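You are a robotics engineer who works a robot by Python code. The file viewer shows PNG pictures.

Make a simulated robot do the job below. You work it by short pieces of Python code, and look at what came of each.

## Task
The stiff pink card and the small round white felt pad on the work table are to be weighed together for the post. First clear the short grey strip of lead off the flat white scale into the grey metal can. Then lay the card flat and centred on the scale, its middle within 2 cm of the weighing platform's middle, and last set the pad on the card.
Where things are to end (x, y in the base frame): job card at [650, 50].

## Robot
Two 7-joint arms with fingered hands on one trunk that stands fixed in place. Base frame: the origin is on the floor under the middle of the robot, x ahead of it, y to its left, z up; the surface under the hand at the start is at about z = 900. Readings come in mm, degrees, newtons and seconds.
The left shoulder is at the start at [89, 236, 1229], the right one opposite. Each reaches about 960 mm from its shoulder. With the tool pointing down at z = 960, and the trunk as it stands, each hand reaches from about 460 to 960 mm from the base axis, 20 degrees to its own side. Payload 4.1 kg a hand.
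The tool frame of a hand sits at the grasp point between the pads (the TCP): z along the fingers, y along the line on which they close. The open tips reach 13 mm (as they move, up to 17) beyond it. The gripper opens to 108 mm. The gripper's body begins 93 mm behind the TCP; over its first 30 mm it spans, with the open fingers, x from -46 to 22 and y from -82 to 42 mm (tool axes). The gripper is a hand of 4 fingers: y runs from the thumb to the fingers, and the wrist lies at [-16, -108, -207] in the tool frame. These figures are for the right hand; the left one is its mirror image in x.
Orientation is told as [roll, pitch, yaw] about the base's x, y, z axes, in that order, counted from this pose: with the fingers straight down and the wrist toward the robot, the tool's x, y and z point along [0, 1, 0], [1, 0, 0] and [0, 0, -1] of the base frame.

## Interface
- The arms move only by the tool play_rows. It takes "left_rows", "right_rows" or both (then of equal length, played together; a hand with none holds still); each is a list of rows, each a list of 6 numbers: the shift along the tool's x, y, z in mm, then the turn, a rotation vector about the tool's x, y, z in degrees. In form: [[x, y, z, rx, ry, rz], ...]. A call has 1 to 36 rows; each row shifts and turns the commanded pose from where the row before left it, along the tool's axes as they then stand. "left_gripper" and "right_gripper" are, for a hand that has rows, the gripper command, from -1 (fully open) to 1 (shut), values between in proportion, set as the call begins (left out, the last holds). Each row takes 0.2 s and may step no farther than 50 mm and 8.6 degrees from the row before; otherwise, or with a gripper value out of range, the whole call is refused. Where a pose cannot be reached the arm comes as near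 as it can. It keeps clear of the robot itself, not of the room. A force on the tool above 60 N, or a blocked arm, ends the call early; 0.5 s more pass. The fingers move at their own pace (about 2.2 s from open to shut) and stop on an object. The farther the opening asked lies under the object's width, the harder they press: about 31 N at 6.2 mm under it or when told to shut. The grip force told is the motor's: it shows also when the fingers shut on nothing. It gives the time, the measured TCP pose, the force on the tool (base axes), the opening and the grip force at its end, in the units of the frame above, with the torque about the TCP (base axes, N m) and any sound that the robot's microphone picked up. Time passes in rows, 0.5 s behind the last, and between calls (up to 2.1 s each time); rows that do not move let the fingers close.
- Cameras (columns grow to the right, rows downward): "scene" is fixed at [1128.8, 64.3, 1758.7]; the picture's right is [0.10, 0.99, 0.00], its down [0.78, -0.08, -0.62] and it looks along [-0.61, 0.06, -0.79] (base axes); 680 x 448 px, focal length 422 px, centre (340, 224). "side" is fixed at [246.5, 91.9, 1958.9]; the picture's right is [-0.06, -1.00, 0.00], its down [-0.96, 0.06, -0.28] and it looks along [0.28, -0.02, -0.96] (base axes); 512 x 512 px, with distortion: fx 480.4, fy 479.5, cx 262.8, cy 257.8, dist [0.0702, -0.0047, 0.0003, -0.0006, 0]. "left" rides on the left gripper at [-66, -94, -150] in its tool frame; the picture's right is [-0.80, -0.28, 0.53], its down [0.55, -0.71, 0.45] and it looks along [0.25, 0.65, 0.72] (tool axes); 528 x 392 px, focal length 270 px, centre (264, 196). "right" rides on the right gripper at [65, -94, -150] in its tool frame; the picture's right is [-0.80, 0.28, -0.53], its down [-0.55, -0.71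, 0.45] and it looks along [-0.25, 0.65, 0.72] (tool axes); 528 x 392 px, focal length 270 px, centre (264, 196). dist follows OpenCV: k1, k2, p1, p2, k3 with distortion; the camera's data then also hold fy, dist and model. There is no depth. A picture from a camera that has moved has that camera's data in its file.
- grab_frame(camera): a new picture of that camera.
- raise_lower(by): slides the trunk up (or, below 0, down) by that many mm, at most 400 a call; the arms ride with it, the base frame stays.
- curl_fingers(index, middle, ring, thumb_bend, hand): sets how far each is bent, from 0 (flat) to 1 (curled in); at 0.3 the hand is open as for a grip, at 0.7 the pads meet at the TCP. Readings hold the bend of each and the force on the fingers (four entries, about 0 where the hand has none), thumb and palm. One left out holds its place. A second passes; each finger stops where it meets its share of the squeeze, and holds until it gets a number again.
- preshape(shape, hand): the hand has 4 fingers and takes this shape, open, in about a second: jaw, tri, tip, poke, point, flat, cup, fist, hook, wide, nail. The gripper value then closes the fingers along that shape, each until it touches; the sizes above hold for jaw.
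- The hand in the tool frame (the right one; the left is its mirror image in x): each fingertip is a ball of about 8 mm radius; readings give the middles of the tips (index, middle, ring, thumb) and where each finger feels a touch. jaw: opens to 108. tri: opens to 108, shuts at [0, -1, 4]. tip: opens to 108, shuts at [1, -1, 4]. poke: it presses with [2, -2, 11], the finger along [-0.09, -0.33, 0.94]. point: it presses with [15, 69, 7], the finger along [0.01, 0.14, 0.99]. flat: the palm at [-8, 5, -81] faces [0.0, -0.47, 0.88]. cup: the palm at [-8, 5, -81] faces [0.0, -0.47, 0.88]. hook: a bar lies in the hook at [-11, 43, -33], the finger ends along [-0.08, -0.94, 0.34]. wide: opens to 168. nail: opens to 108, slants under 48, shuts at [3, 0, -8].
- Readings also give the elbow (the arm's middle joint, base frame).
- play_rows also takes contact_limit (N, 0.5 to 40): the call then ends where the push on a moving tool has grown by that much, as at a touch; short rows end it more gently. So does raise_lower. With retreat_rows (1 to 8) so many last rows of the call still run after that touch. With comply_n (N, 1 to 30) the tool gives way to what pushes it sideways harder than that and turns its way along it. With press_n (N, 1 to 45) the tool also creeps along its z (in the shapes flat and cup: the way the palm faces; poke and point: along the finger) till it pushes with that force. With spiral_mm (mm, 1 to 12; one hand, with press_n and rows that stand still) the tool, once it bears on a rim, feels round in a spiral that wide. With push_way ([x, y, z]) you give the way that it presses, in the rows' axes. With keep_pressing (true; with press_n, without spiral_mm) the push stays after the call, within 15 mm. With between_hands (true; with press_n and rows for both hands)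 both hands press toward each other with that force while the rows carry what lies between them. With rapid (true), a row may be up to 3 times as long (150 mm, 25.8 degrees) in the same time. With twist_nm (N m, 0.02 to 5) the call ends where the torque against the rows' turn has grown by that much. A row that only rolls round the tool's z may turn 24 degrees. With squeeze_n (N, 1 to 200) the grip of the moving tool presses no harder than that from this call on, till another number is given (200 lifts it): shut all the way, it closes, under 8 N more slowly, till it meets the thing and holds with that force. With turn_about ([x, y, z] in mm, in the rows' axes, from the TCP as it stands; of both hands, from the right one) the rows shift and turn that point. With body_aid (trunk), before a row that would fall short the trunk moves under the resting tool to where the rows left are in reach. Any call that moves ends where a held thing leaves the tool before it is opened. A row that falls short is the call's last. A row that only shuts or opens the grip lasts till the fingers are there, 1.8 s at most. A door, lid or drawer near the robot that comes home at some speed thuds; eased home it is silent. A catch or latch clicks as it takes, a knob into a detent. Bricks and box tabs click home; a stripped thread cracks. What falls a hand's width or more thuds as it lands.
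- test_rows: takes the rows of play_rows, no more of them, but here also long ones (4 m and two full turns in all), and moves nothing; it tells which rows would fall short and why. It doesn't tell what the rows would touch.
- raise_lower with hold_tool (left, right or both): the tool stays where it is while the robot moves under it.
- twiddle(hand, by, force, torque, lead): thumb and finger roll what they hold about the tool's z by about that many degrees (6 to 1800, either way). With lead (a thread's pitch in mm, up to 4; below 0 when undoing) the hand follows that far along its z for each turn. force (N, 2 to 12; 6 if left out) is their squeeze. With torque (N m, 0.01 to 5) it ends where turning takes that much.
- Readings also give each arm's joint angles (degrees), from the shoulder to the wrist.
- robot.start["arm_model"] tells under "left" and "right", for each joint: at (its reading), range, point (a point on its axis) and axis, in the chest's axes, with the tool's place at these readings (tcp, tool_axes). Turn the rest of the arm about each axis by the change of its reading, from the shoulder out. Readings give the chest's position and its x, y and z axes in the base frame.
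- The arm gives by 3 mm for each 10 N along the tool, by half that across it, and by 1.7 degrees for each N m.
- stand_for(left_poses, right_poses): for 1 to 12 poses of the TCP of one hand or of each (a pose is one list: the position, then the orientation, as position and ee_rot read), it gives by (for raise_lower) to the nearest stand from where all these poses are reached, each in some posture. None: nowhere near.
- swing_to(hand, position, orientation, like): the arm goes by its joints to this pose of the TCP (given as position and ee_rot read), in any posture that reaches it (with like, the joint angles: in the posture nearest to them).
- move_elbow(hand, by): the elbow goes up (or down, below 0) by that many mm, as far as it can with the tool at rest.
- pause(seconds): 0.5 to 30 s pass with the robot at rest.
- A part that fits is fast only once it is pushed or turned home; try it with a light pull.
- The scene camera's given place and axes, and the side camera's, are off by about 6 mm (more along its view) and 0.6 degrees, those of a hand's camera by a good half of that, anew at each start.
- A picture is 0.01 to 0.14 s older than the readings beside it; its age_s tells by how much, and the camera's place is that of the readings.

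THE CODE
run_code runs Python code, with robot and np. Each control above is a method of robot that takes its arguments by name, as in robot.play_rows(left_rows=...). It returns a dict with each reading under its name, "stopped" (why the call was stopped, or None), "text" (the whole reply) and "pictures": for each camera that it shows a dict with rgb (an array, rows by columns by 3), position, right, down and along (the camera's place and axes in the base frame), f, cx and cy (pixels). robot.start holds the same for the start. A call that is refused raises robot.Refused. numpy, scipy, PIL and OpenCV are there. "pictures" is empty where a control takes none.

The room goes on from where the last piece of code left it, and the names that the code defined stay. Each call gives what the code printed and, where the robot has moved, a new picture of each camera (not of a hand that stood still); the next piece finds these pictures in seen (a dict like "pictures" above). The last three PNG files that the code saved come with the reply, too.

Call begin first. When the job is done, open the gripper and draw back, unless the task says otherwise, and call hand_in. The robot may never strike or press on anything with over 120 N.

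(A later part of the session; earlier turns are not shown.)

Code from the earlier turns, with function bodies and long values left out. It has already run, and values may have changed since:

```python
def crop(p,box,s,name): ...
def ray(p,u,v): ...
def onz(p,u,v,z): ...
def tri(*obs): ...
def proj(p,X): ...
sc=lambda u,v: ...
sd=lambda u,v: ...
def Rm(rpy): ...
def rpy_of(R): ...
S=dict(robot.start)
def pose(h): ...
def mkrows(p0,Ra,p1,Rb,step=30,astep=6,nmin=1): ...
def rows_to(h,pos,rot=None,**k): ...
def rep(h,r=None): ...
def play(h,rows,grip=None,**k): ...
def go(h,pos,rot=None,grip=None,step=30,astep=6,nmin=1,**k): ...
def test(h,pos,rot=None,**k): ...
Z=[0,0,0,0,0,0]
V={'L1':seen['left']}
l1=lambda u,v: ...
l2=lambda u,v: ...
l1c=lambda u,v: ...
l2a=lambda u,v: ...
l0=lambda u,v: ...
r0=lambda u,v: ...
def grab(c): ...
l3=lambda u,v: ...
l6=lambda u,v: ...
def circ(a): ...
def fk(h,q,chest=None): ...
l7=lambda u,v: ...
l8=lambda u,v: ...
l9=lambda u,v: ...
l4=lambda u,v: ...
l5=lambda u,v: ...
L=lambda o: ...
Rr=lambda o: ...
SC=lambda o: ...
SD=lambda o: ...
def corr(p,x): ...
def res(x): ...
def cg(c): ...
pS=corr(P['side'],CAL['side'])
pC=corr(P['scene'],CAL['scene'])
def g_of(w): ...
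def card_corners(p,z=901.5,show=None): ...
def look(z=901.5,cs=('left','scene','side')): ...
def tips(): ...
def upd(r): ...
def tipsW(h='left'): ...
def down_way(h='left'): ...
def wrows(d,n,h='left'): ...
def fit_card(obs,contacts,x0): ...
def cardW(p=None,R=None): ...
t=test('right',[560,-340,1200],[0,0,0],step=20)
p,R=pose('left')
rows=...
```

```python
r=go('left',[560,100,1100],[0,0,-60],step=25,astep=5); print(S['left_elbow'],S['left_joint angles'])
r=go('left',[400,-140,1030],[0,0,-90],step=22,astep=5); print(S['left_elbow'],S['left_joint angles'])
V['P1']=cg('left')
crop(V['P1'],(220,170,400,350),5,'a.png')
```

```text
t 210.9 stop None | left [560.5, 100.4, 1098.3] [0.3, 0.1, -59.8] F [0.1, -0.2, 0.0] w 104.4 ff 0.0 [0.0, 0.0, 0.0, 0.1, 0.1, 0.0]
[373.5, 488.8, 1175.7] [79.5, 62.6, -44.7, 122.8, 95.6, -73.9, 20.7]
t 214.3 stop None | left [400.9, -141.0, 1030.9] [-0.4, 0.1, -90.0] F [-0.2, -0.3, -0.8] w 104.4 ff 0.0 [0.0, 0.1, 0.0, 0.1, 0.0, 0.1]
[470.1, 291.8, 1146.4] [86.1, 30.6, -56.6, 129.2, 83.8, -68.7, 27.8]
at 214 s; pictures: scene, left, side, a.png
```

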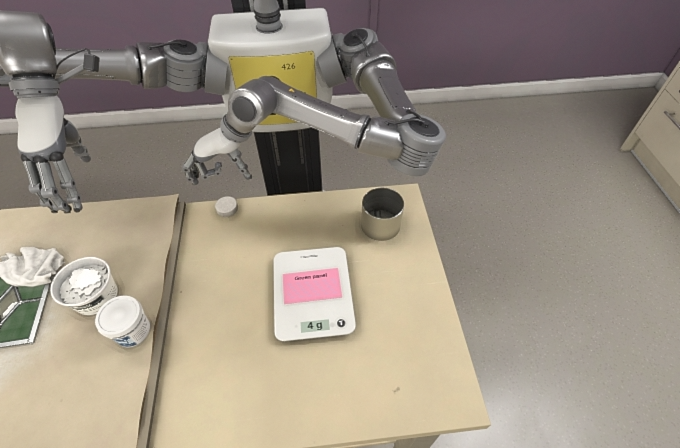

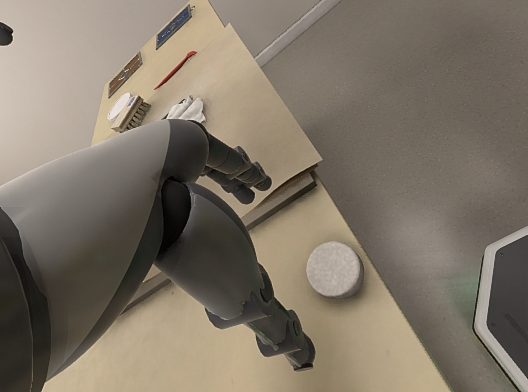

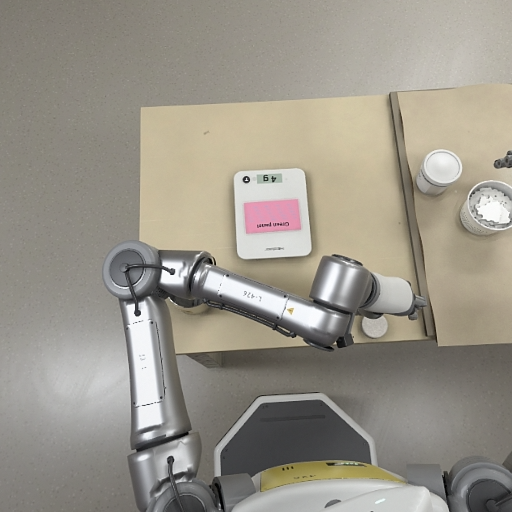

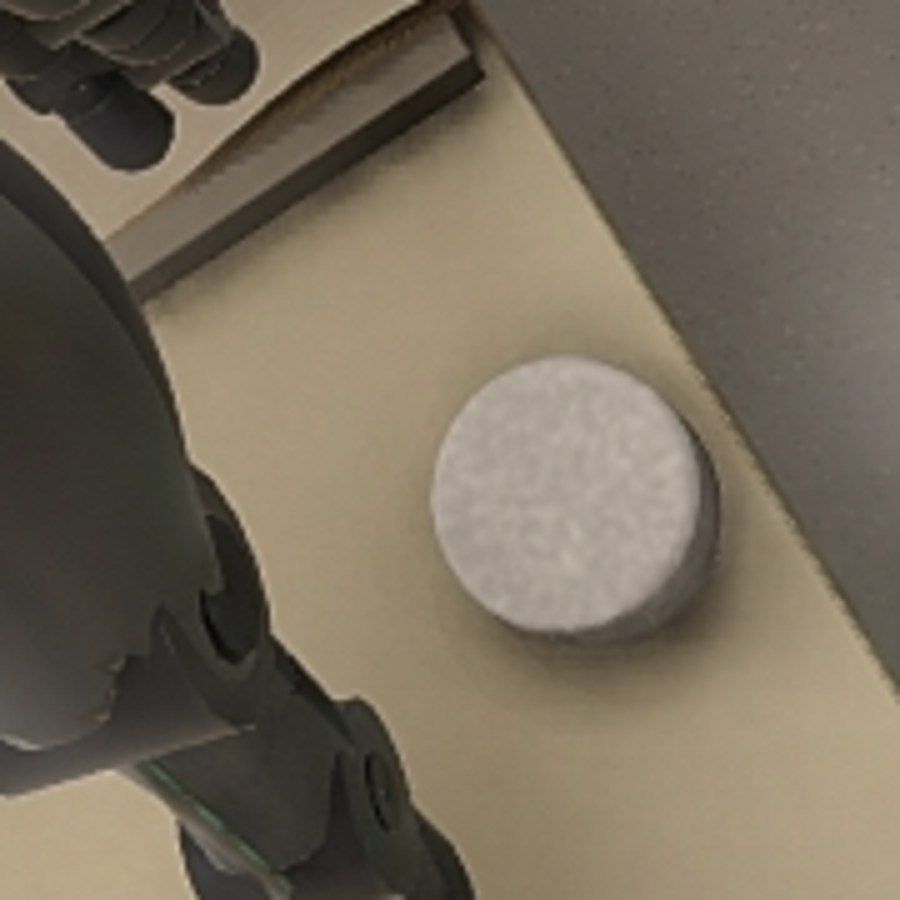

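```python
rim=[(565,354),(470,390),(432,495),(470,590),(560,632),(660,590),(699,495),(660,395)]
for z in (912,916,920):
    print(z,circ(np.array([onz(V['P1'],220+u/5,170+v/5,z) for u,v in rim])))
print('bottom',[onz(V['P1'],220+u/5,170+v/5,900) for u,v in ((720,510),(690,600),(600,645))])
print(tri((V['P1'],220+565/5,170+493/5),(pC,*sc(105,141)[1:]),(pS,*sd(859,860)[1:])))
r=upd(robot.move_elbow(hand='left',by=50)); print(S['left_elbow'])
r=go('left',[393,-155,955],[0,0,-90],step=12,grip=g_of(80),squeeze_n=6); print(S['left_elbow'],S['left_joint angles'],S['left_fingertips'])
V['P2']=cg('left')
crop(V['P2'],(220,170,400,350),5,'a.png')
```

```text
912 (array([ 394. , -158.2]), np.float64(28.508810851979035), np.float64(0.4830482399545835))
916 (array([ 393.2, -156.6]), np.float64(28.085044619296376), np.float64(0.4758680199901076))
920 (array([ 392.4, -154.9]), np.float64(27.66127838660974), np.float64(0.4686878000256495))
bottom [array([ 369.2, -142.5,  900. ]), array([ 383.1, -130.1,  900. ]), array([ 403.4, -130.4,  900. ])]
(array([ 393.1, -155.7,  913. ]), array([0.1, 0.4, 0.3]))
[464.9, 310.8, 1200.6]
t 217.0 stop None | left [393.5, -155.1, 955.3] [0.0, 0.0, -89.9] F [-0.7, 0.9, 0.1] w 80.2 ff 0.2 [0.1, 0.0, 0.0, 0.1, 0.0, 0.1]
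[470.9, 290.7, 1145.6] [87.6, 30.6, -72.1, 130.6, 72.4, -57.0, 32.8] [[-8.7, 48.1, 3.7], [9.0, 47.6, 4.3], [27.1, -7.5, -58.8], [5.4, -47.9, 3.8]]
at 217 s; pictures: scene, left, side, a.png
```

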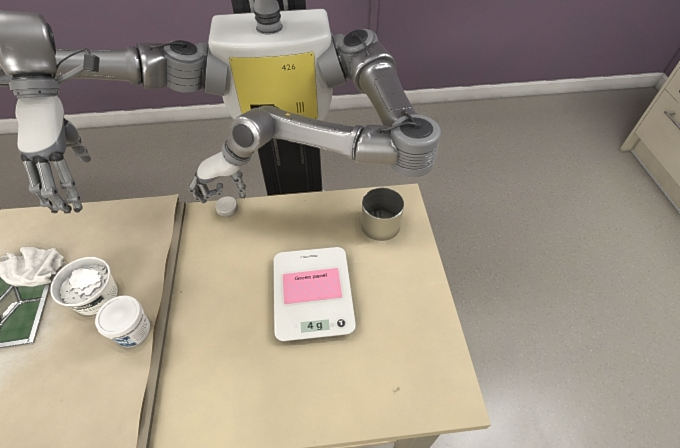

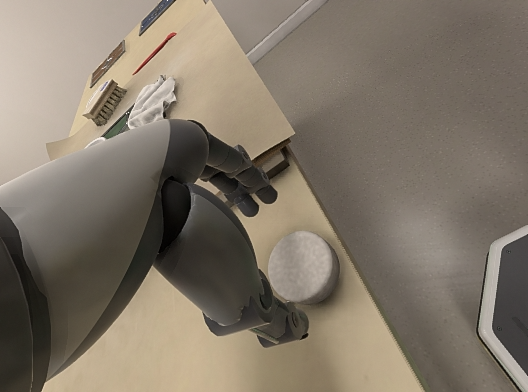

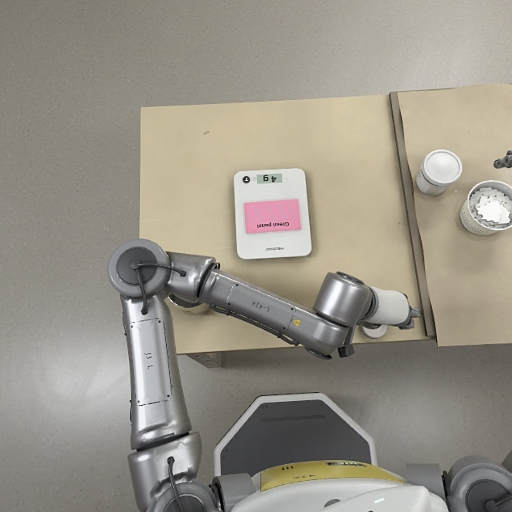

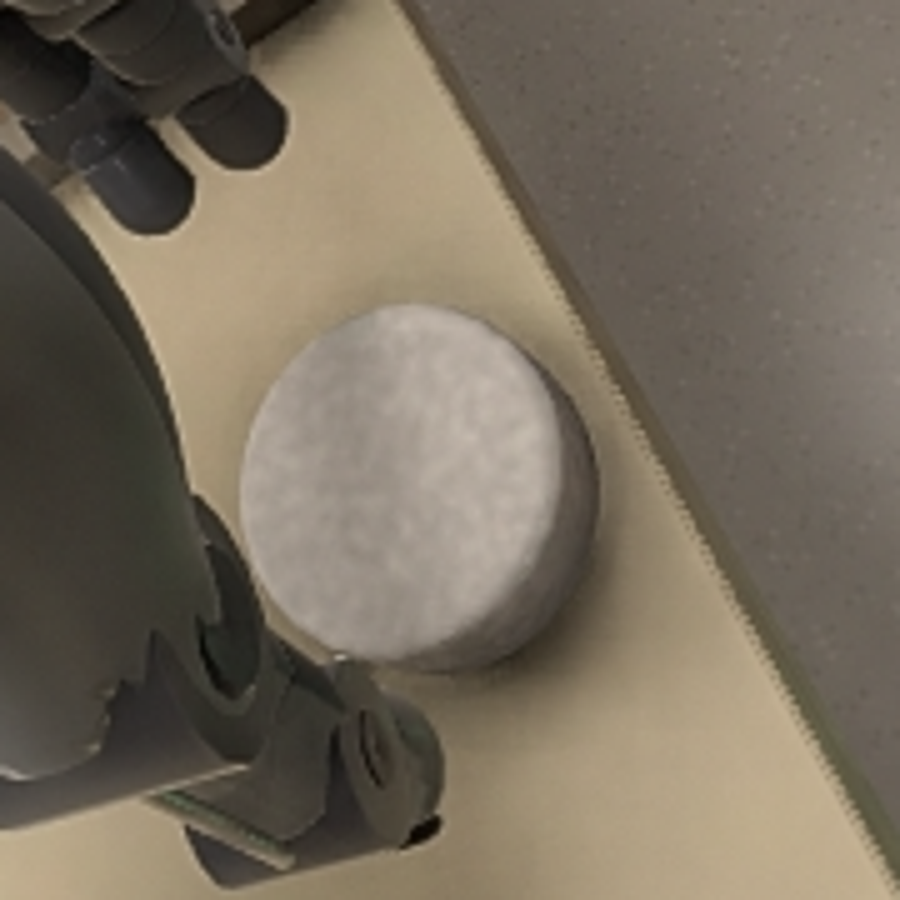

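```python
rim=[(410,303),(300,350),(241,490),(280,610),(390,660),(510,590),(561,460),(520,355)]
for z in (912,916,920):
    print(z,circ(np.array([onz(V['P2'],220+u/5,170+v/5,z) for u,v in rim])))
r=go('left',[392.5,-156,926],[0,0,-90],step=6,contact_limit=2.5)
r=go('left',[392.5,-156,912],[0,0,-90],step=1.5,contact_limit=1.5); print(S.get('left_touch'),S['left_elbow'])
if r['stopped']: r=play('left',wrows([0,0,2],2))
r=play('left',[Z]*4,grip=g_of(64),squeeze_n=6)
r=play('left',[Z]*8,grip=g_of(35),squeeze_n=6); print(S['left_fingertips'],S.get('left_touch'))
crop(grab('left'),(200,150,380,330),5,'a.png')
crop(grab('scene'),(180,160,280,240),9,'b.png')
```

```text
912 (array([ 395.9, -158.3]), np.float64(28.371526439036867), np.float64(0.335637171323669))
916 (array([ 394.6, -156.3]), np.float64(27.786631444067744), np.float64(0.32871782202254374))
920 (array([ 393.3, -154.3]), np.float64(27.20173644910673), np.float64(0.32179847272139595))
t 218.6 stop None | left [391.5, -155.6, 926.0] [0.0, 0.0, -89.9] F [-1.0, -0.2, 0.2] w 80.2 ff 0.0 [0.1, 0.0, 0.1, 0.1, 0.1, 0.0]
t 221.6 stop stopped in row 10 (left hand): the force on the tool changed by as much as was asked; the commanded pose now lies on the row's line, as far along as the tool got | left [392.8, -155.3, 914.0] [0.1, 0.0, -89.9] F [-0.3, 0.7, -0.3] w 80.7 ff 0.1 [0.0, 0.1, 0.0, 0.1, 0.0, 0.0]
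None [473.2, 292.5, 1109.6]
t 222.2 stop None | left [392.6, -155.0, 915.0] [0.1, 0.0, -89.9] F [-0.3, -0.6, 0.4] w 80.8 ff 0.1 [0.0, 0.0, 0.0, 0.0, 0.0, 0.0]
t 224.0 stop None | left [392.7, -155.0, 915.0] [0.1, 0.0, -89.9] F [-0.3, 0.3, -0.2] w 63.5 ff 0.0 [0.0, 0.0, 0.1, 0.1, 0.1, 0.0]
t 226.7 stop None | left [392.7, -155.0, 914.9] [0.1, 0.0, -89.9] F [0.1, 0.2, -1.0] w 44.0 ff 5.7 [2.4, 2.2, 0.0, 0.0, 4.6, 0.0]
[[-8.9, 29.1, 3.7], [8.7, 28.6, 4.4], [26.8, -5.3, -70.5], [2.5, -29.9, 2.9]] [[-7.7, 22.7, 4.2], [8.0, 22.6, 3.5], None, [2.6, -23.0, 3.0]]
at 227 s; pictures: scene, left, side, a.png, b.png
```

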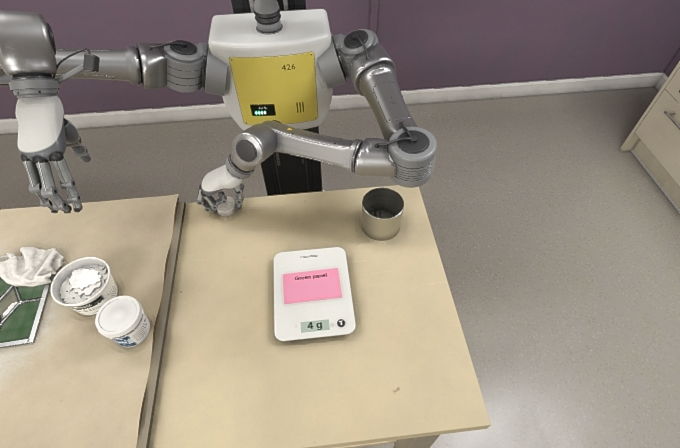

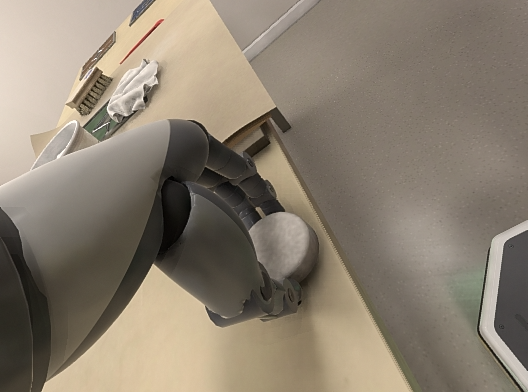

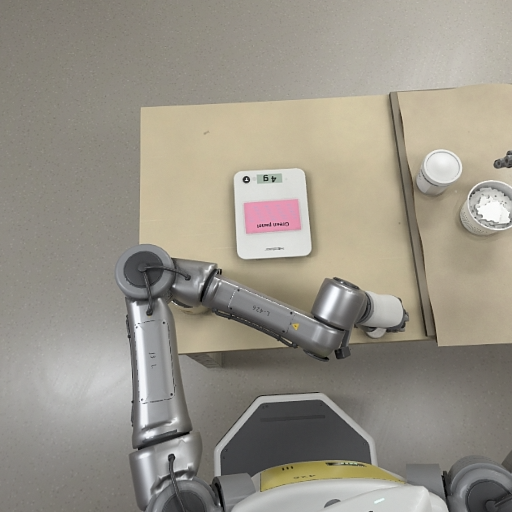

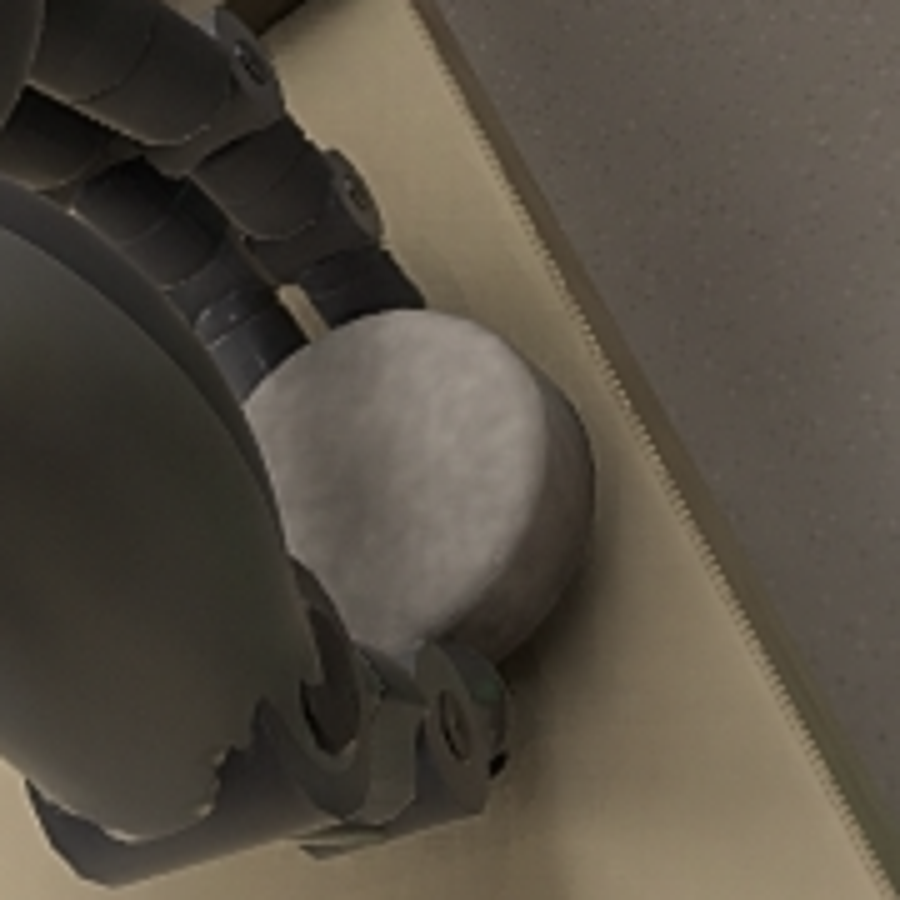

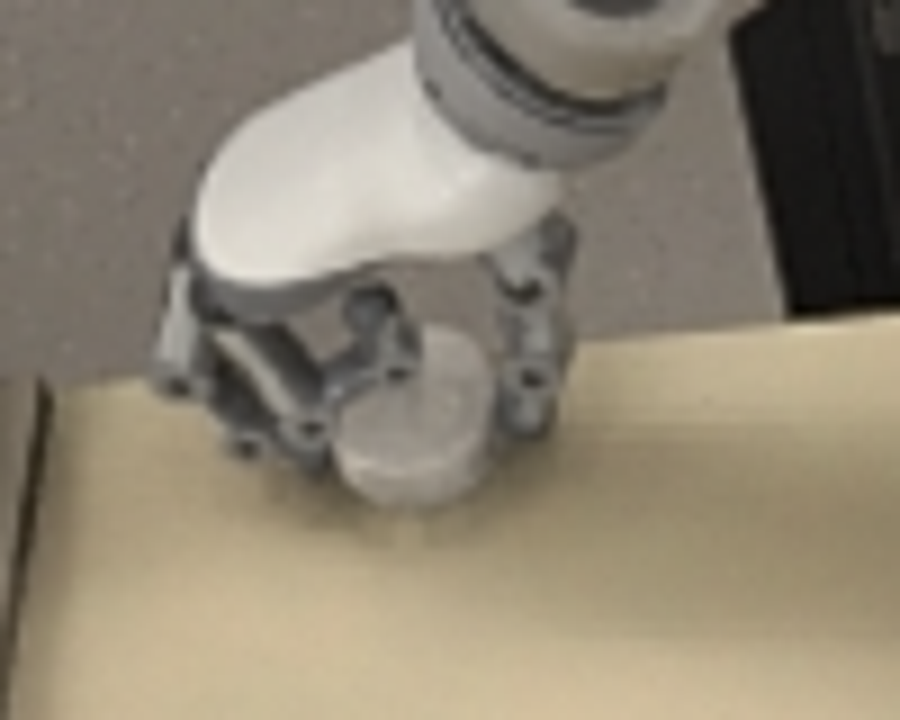

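```python
r=play('left',wrows([0,0,8],4)+wrows([30,10,10],6)+[Z]*3); print(S['left_fingertips'],S.get('left_touch'))
crop(grab('left'),(200,150,380,330),5,'a.png')
crop(grab('scene'),(180,160,280,240),9,'b.png')
p,R=pose('left')
rows=mkrows(p,R,[460,-120,960],Rm([0,0,-85]),step=30)+mkrows([460,-120,960],Rm([0,0,-85]),[656,50,960],Rm([0,0,-60]),step=30)+mkrows([656,50,960],Rm([0,0,-60]),[656,50,930],Rm([0,0,-60]),step=30)
print(robot.test_rows(left_rows=rows)['text'])
```

```text
t 229.8 stop None | left [421.6, -145.5, 933.0] [0.1, 0.0, -89.9] F [0.4, 0.1, 0.3] w 42.1 ff 6.5 [2.1, 2.3, 0.0, 0.0, 4.8, 0.1]
[[-9.5, 27.9, 4.1], [9.2, 27.8, 3.9], [26.8, -5.3, -70.5], [2.5, -29.1, 3.2]] [[-7.7, 22.2, 4.1], [8.3, 22.2, 3.8], None, [2.5, -23.1, 3.3]]
every row is in reach
left fingertips at the last pose, as now bent (base frame): [[663.0, 19.0, 927.0], [680.0, 29.0, 927.0], [679.0, 66.0, 1002.0], [646.0, 75.0, 928.0]]
at 230 s; pictures: scene, left, side, a.png, b.png
```

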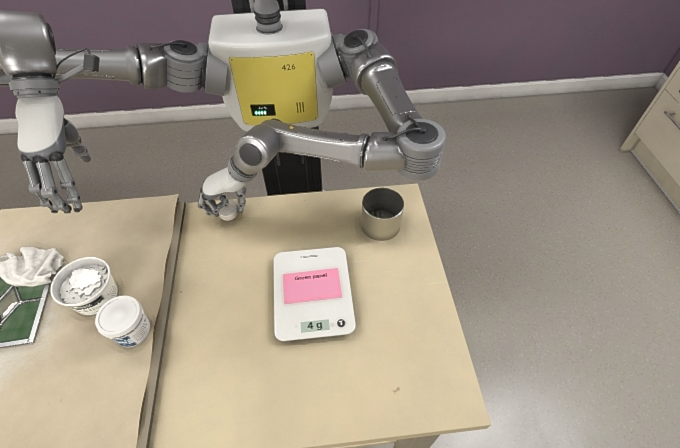

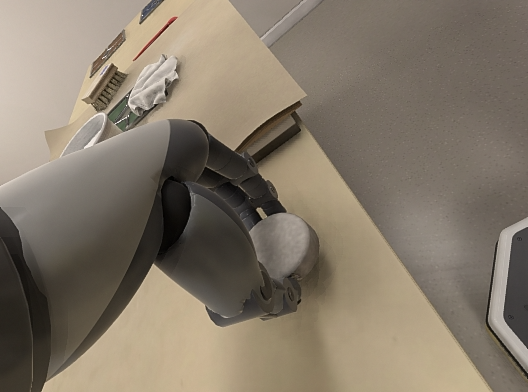

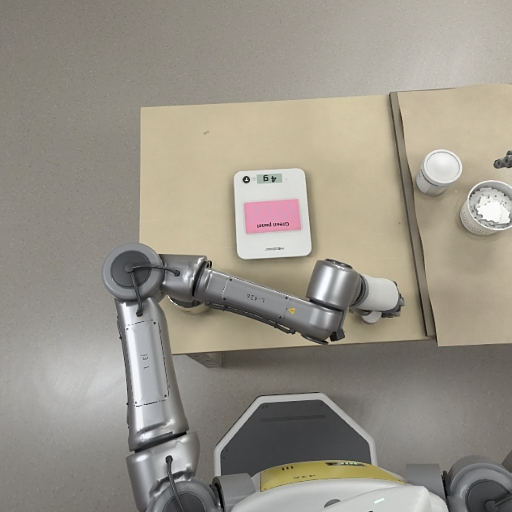

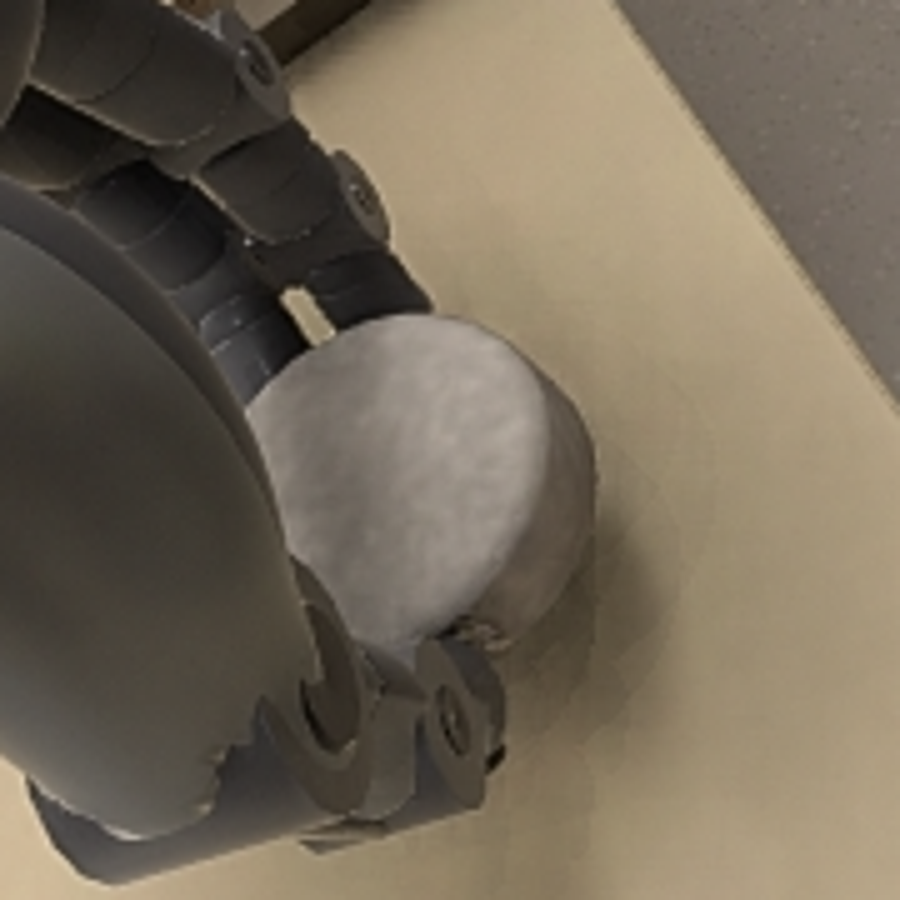

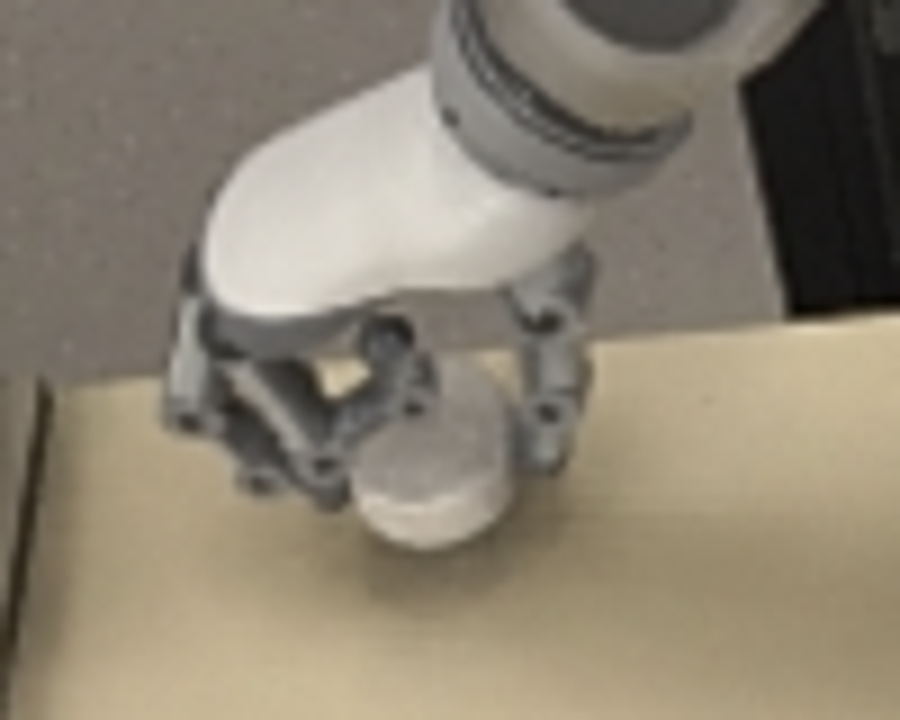

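```python
r=go('left',[460,-120,965],[0,0,-85],step=12); print(S['left_elbow'])
if not r['stopped']:
    r=go('left',[656,50,962],[0,0,-70],step=15); print(S['left_elbow'],S['left_joint angles'],S.get('left_touch'))
crop(grab('left'),(170,130,400,360),4,'a.png')
crop(grab('scene'),(260,220,420,350),6,'c.png')
```

```text
t 231.3 stop None | left [461.5, -120.4, 966.4] [-0.1, 0.2, -85.3] F [-0.1, -0.8, -0.1] w 42.1 ff 6.0 [2.3, 2.2, 0.0, 0.0, 4.8, 0.1]
[462.0, 333.2, 1154.2]
t 235.4 stop None | left [655.6, 50.3, 960.9] [0.1, -0.3, -70.0] F [0.3, 0.1, 0.4] w 40.9 ff 6.0 [2.2, 2.4, 0.0, 0.0, 4.5, 0.0]
[418.2, 431.8, 1149.6] [80.5, 51.9, -66.5, 104.6, 93.6, -55.8, -1.2] [[-7.7, 23.4, 5.4], [6.7, 22.6, 5.0], None, [2.0, -22.0, 2.6]]
at 235 s; pictures: scene, left, side, a.png, c.png
```

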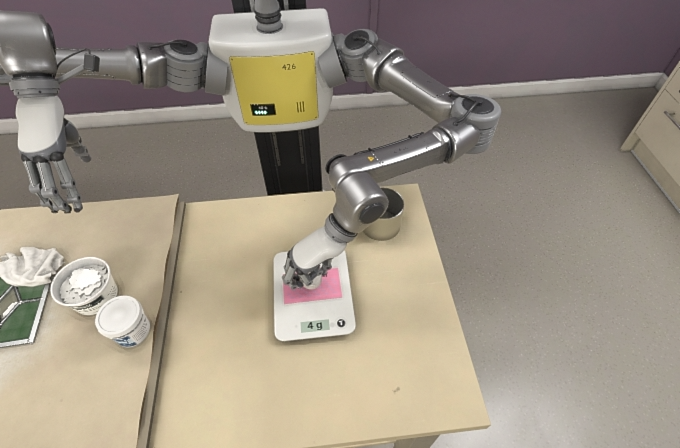

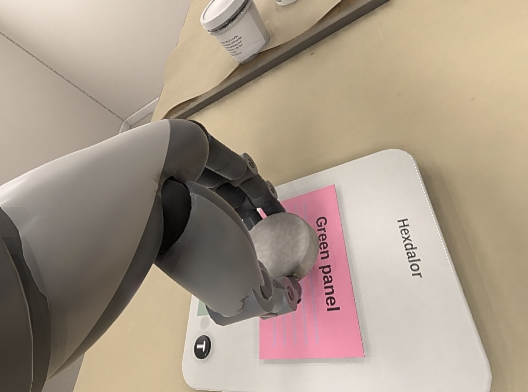

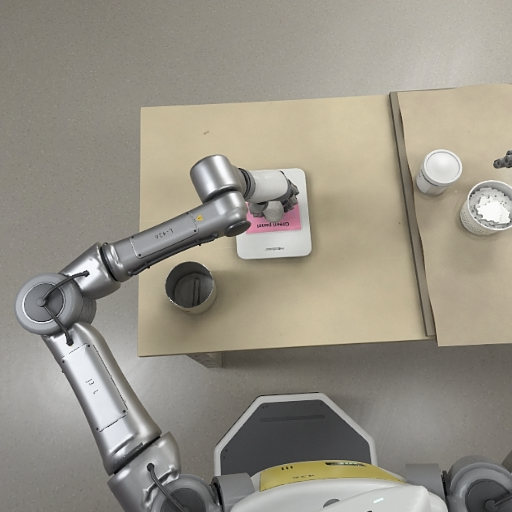

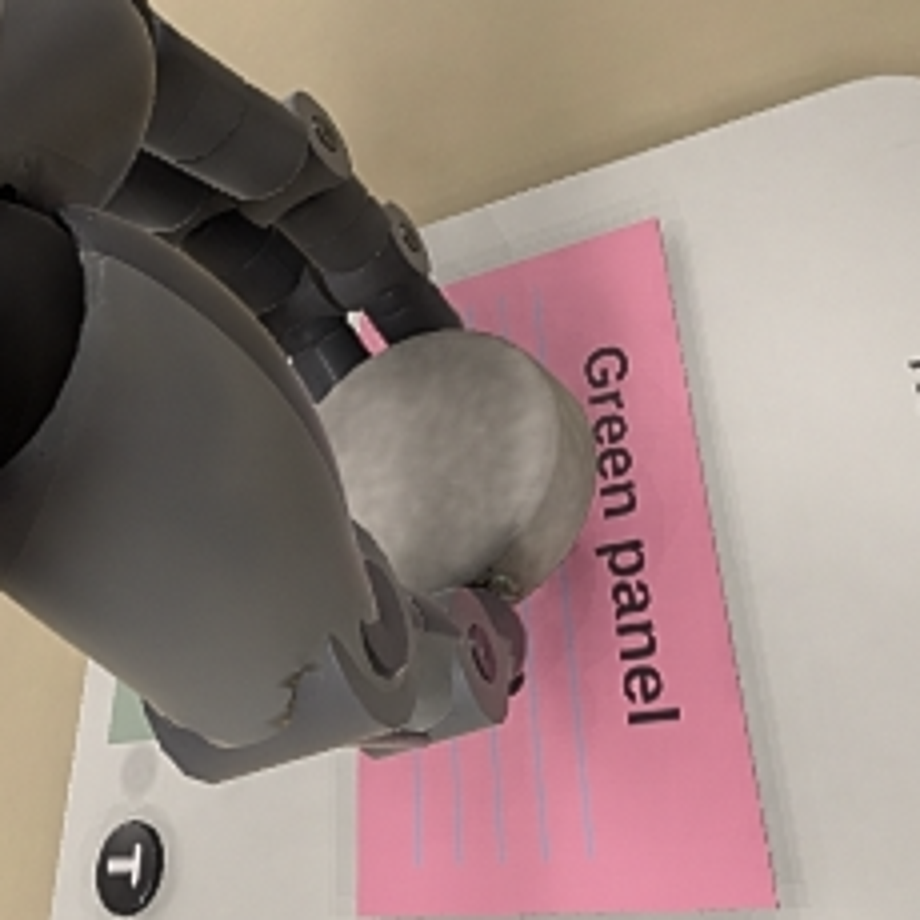

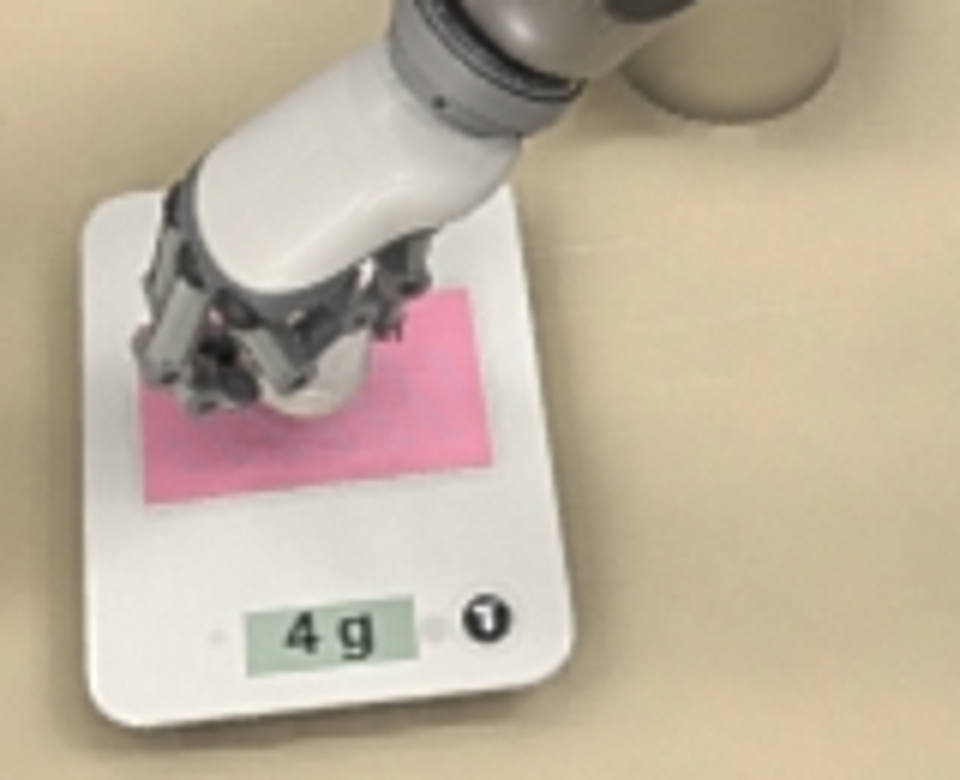

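```python
r=go('left',[656,50,944],[0,0,-70],step=4,contact_limit=2.5)
r=go('left',[656,50,935.5],[0,0,-70],step=1,contact_limit=1.5); print(S.get('left_touch'))
crop(grab('left'),(170,130,400,360),4,'a.png')
crop(grab('scene'),(260,220,420,350),6,'c.png')
```

```text
t 236.9 stop None | left [656.1, 49.6, 943.6] [0.1, -0.2, -70.0] F [0.0, 0.2, 0.4] w 41.9 ff 5.8 [2.2, 2.1, 0.0, 0.1, 4.6, 0.1]
t 239.2 stop None | left [656.4, 50.5, 936.2] [0.2, 0.3, -70.0] F [0.6, 0.1, -0.1] w 41.1 ff 6.3 [2.1, 2.8, 0.0, 0.0, 4.6, 0.0]
[[-8.5, 21.6, 5.1], [5.7, 22.2, 5.4], None, [2.4, -23.8, 3.3]]
at 239 s; pictures: scene, left, side, a.png, c.png
```

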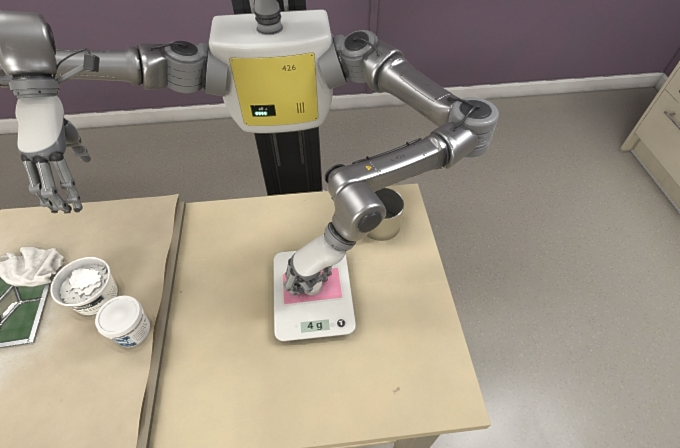

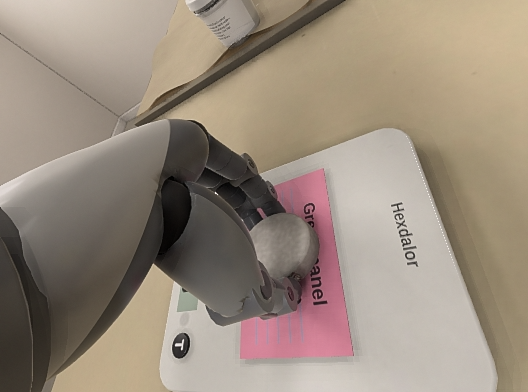

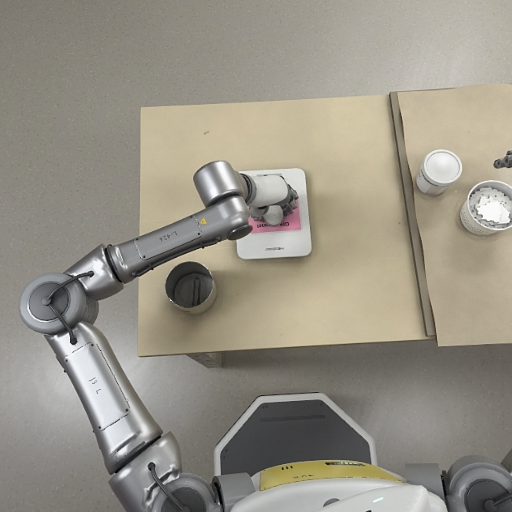

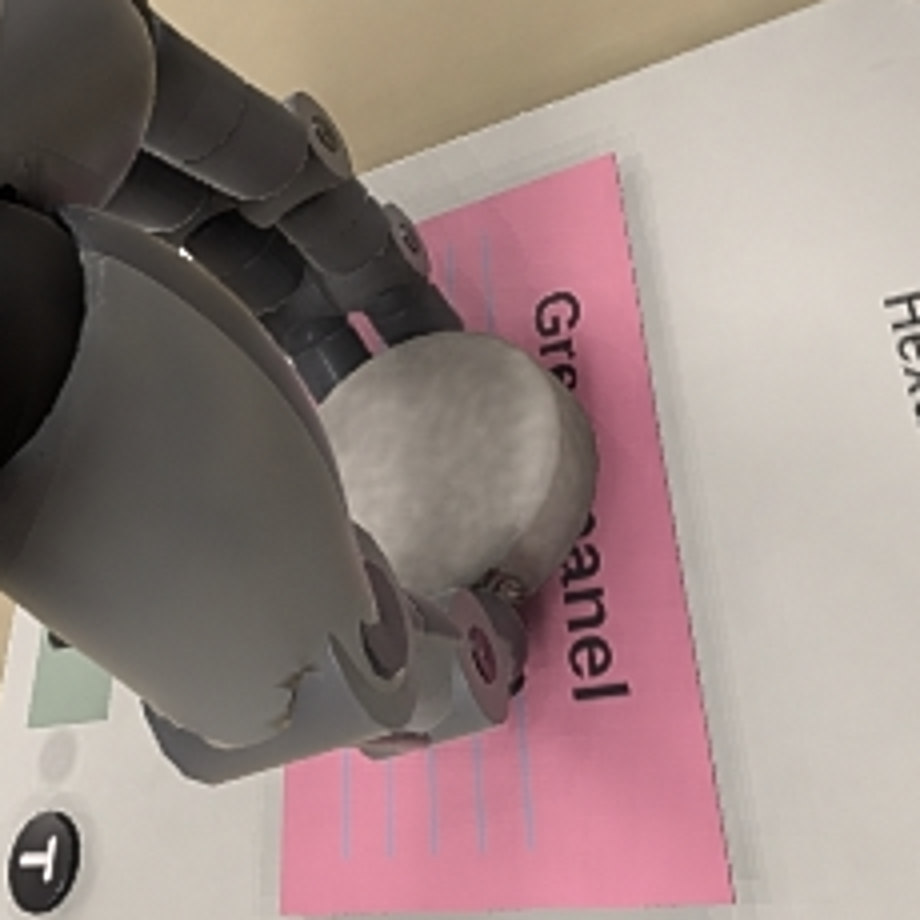

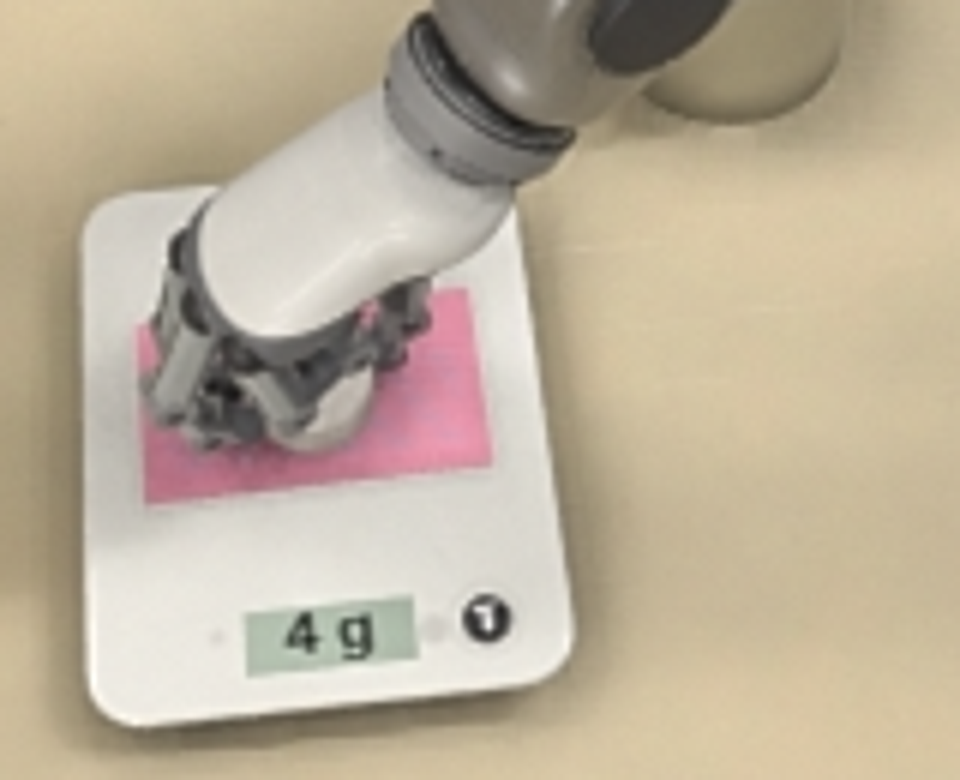

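```python
r=play('left',wrows([0,0,-1.5],2)+[Z]*3); print(S.get('left_touch'))
crop(grab('scene'),(260,220,420,350),6,'c.png')
```

```text
t 240.7 stop None | left [657.8, 50.5, 935.5] [0.3, 0.3, -69.9] F [-0.3, 0.3, 0.1] w 41.5 ff 6.0 [1.8, 2.7, 0.1, 0.1, 4.5, 0.0]
[[-9.2, 22.1, 4.9], [6.8, 22.1, 4.9], None, [2.2, -21.7, 3.3]]
at 241 s; pictures: scene, side, c.png
```

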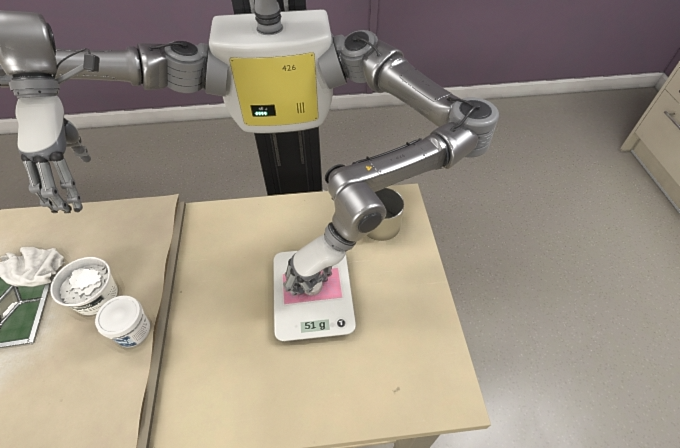

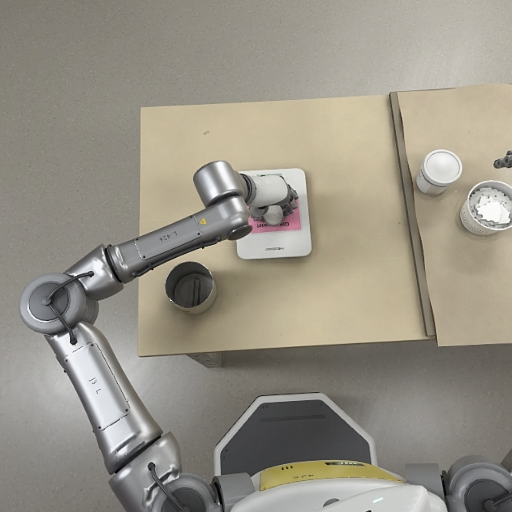

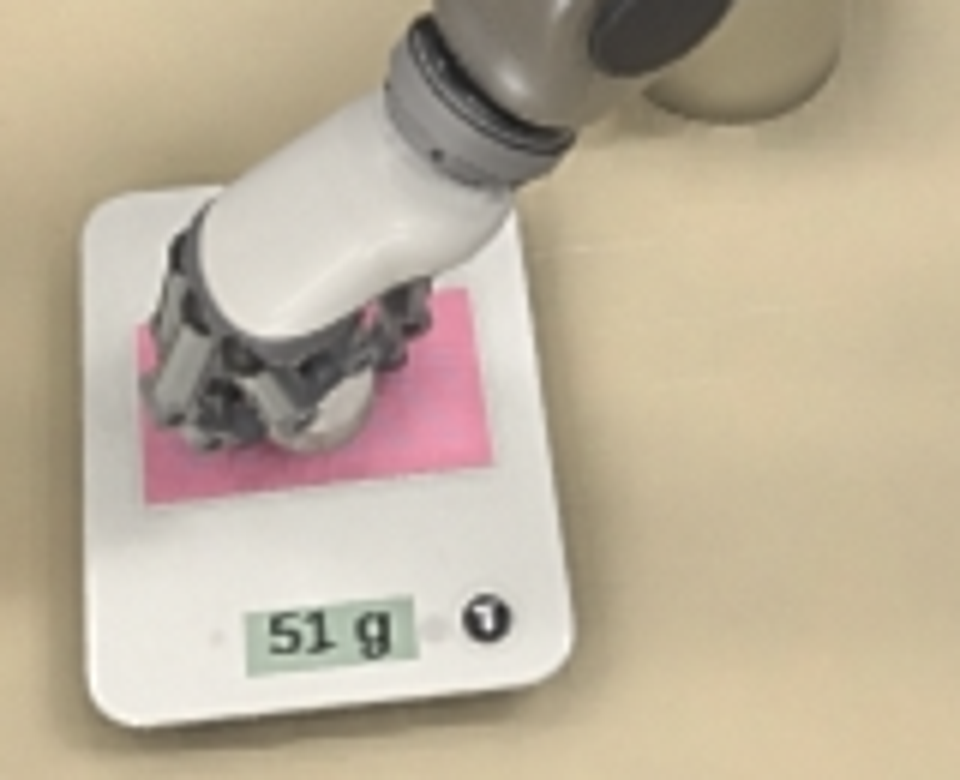

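```python
for w in (50,60,78):
    r=play('left',[Z]*3,grip=g_of(w)); print(S.get('left_touch'))
if max(S['left_finger forces'])<0.5:
    r=play('left',wrows([0,0,20],5)+wrows([0,0,70],5))
look(z=919.5)
crop(grab('left'),(170,130,400,392),4,'a.png')
crop(grab('scene'),(260,220,420,350),6,'c.png')
```

```text
t 242.3 stop None | left [656.6, 49.1, 935.2] [0.2, 0.3, -69.9] F [-0.5, -0.3, 0.4] w 50.0 ff 0.0 [0.1, 0.1, 0.0, 0.0, 0.0, 0.0]
None
t 243.5 stop None | left [656.6, 49.1, 935.2] [0.2, 0.3, -69.9] F [0.0, -0.7, 0.0] w 57.9 ff 0.0 [0.0, 0.0, 0.0, 0.0, 0.0, 0.0]
None
t 244.7 stop None | left [656.6, 49.1, 935.2] [0.2, 0.3, -70.0] F [-0.2, 0.5, 0.1] w 77.1 ff 0.0 [0.0, 0.0, 0.0, 0.0, 0.1, 0.1]
None
t 247.2 stop None | left [657.0, 49.5, 1025.5] [0.3, 0.3, -70.0] F [-1.0, 0.2, 0.4] w 77.1 ff 0.0 [0.1, 0.0, 0.1, 0.1, 0.0, 0.1]
left {'c': (657.7, 47.7), 'w': 76.3, 'h': 127.5, 'ang': 0.9, 'x': (618.6, 696.6), 'y': (-16.4, 111.3)}
scene {'c': (655.7, 48.8), 'w': 75.7, 'h': 127.4, 'ang': 1.3, 'x': (616.8, 694.7), 'y': (-14.5, 112.9)}
side {'c': (655.7, 49.4), 'w': 74.4, 'h': 125.5, 'ang': 1.1, 'x': (617.9, 693.5), 'y': (-13.8, 112.1)}
at 247 s; pictures: scene, left, side, a.png, c.png
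```

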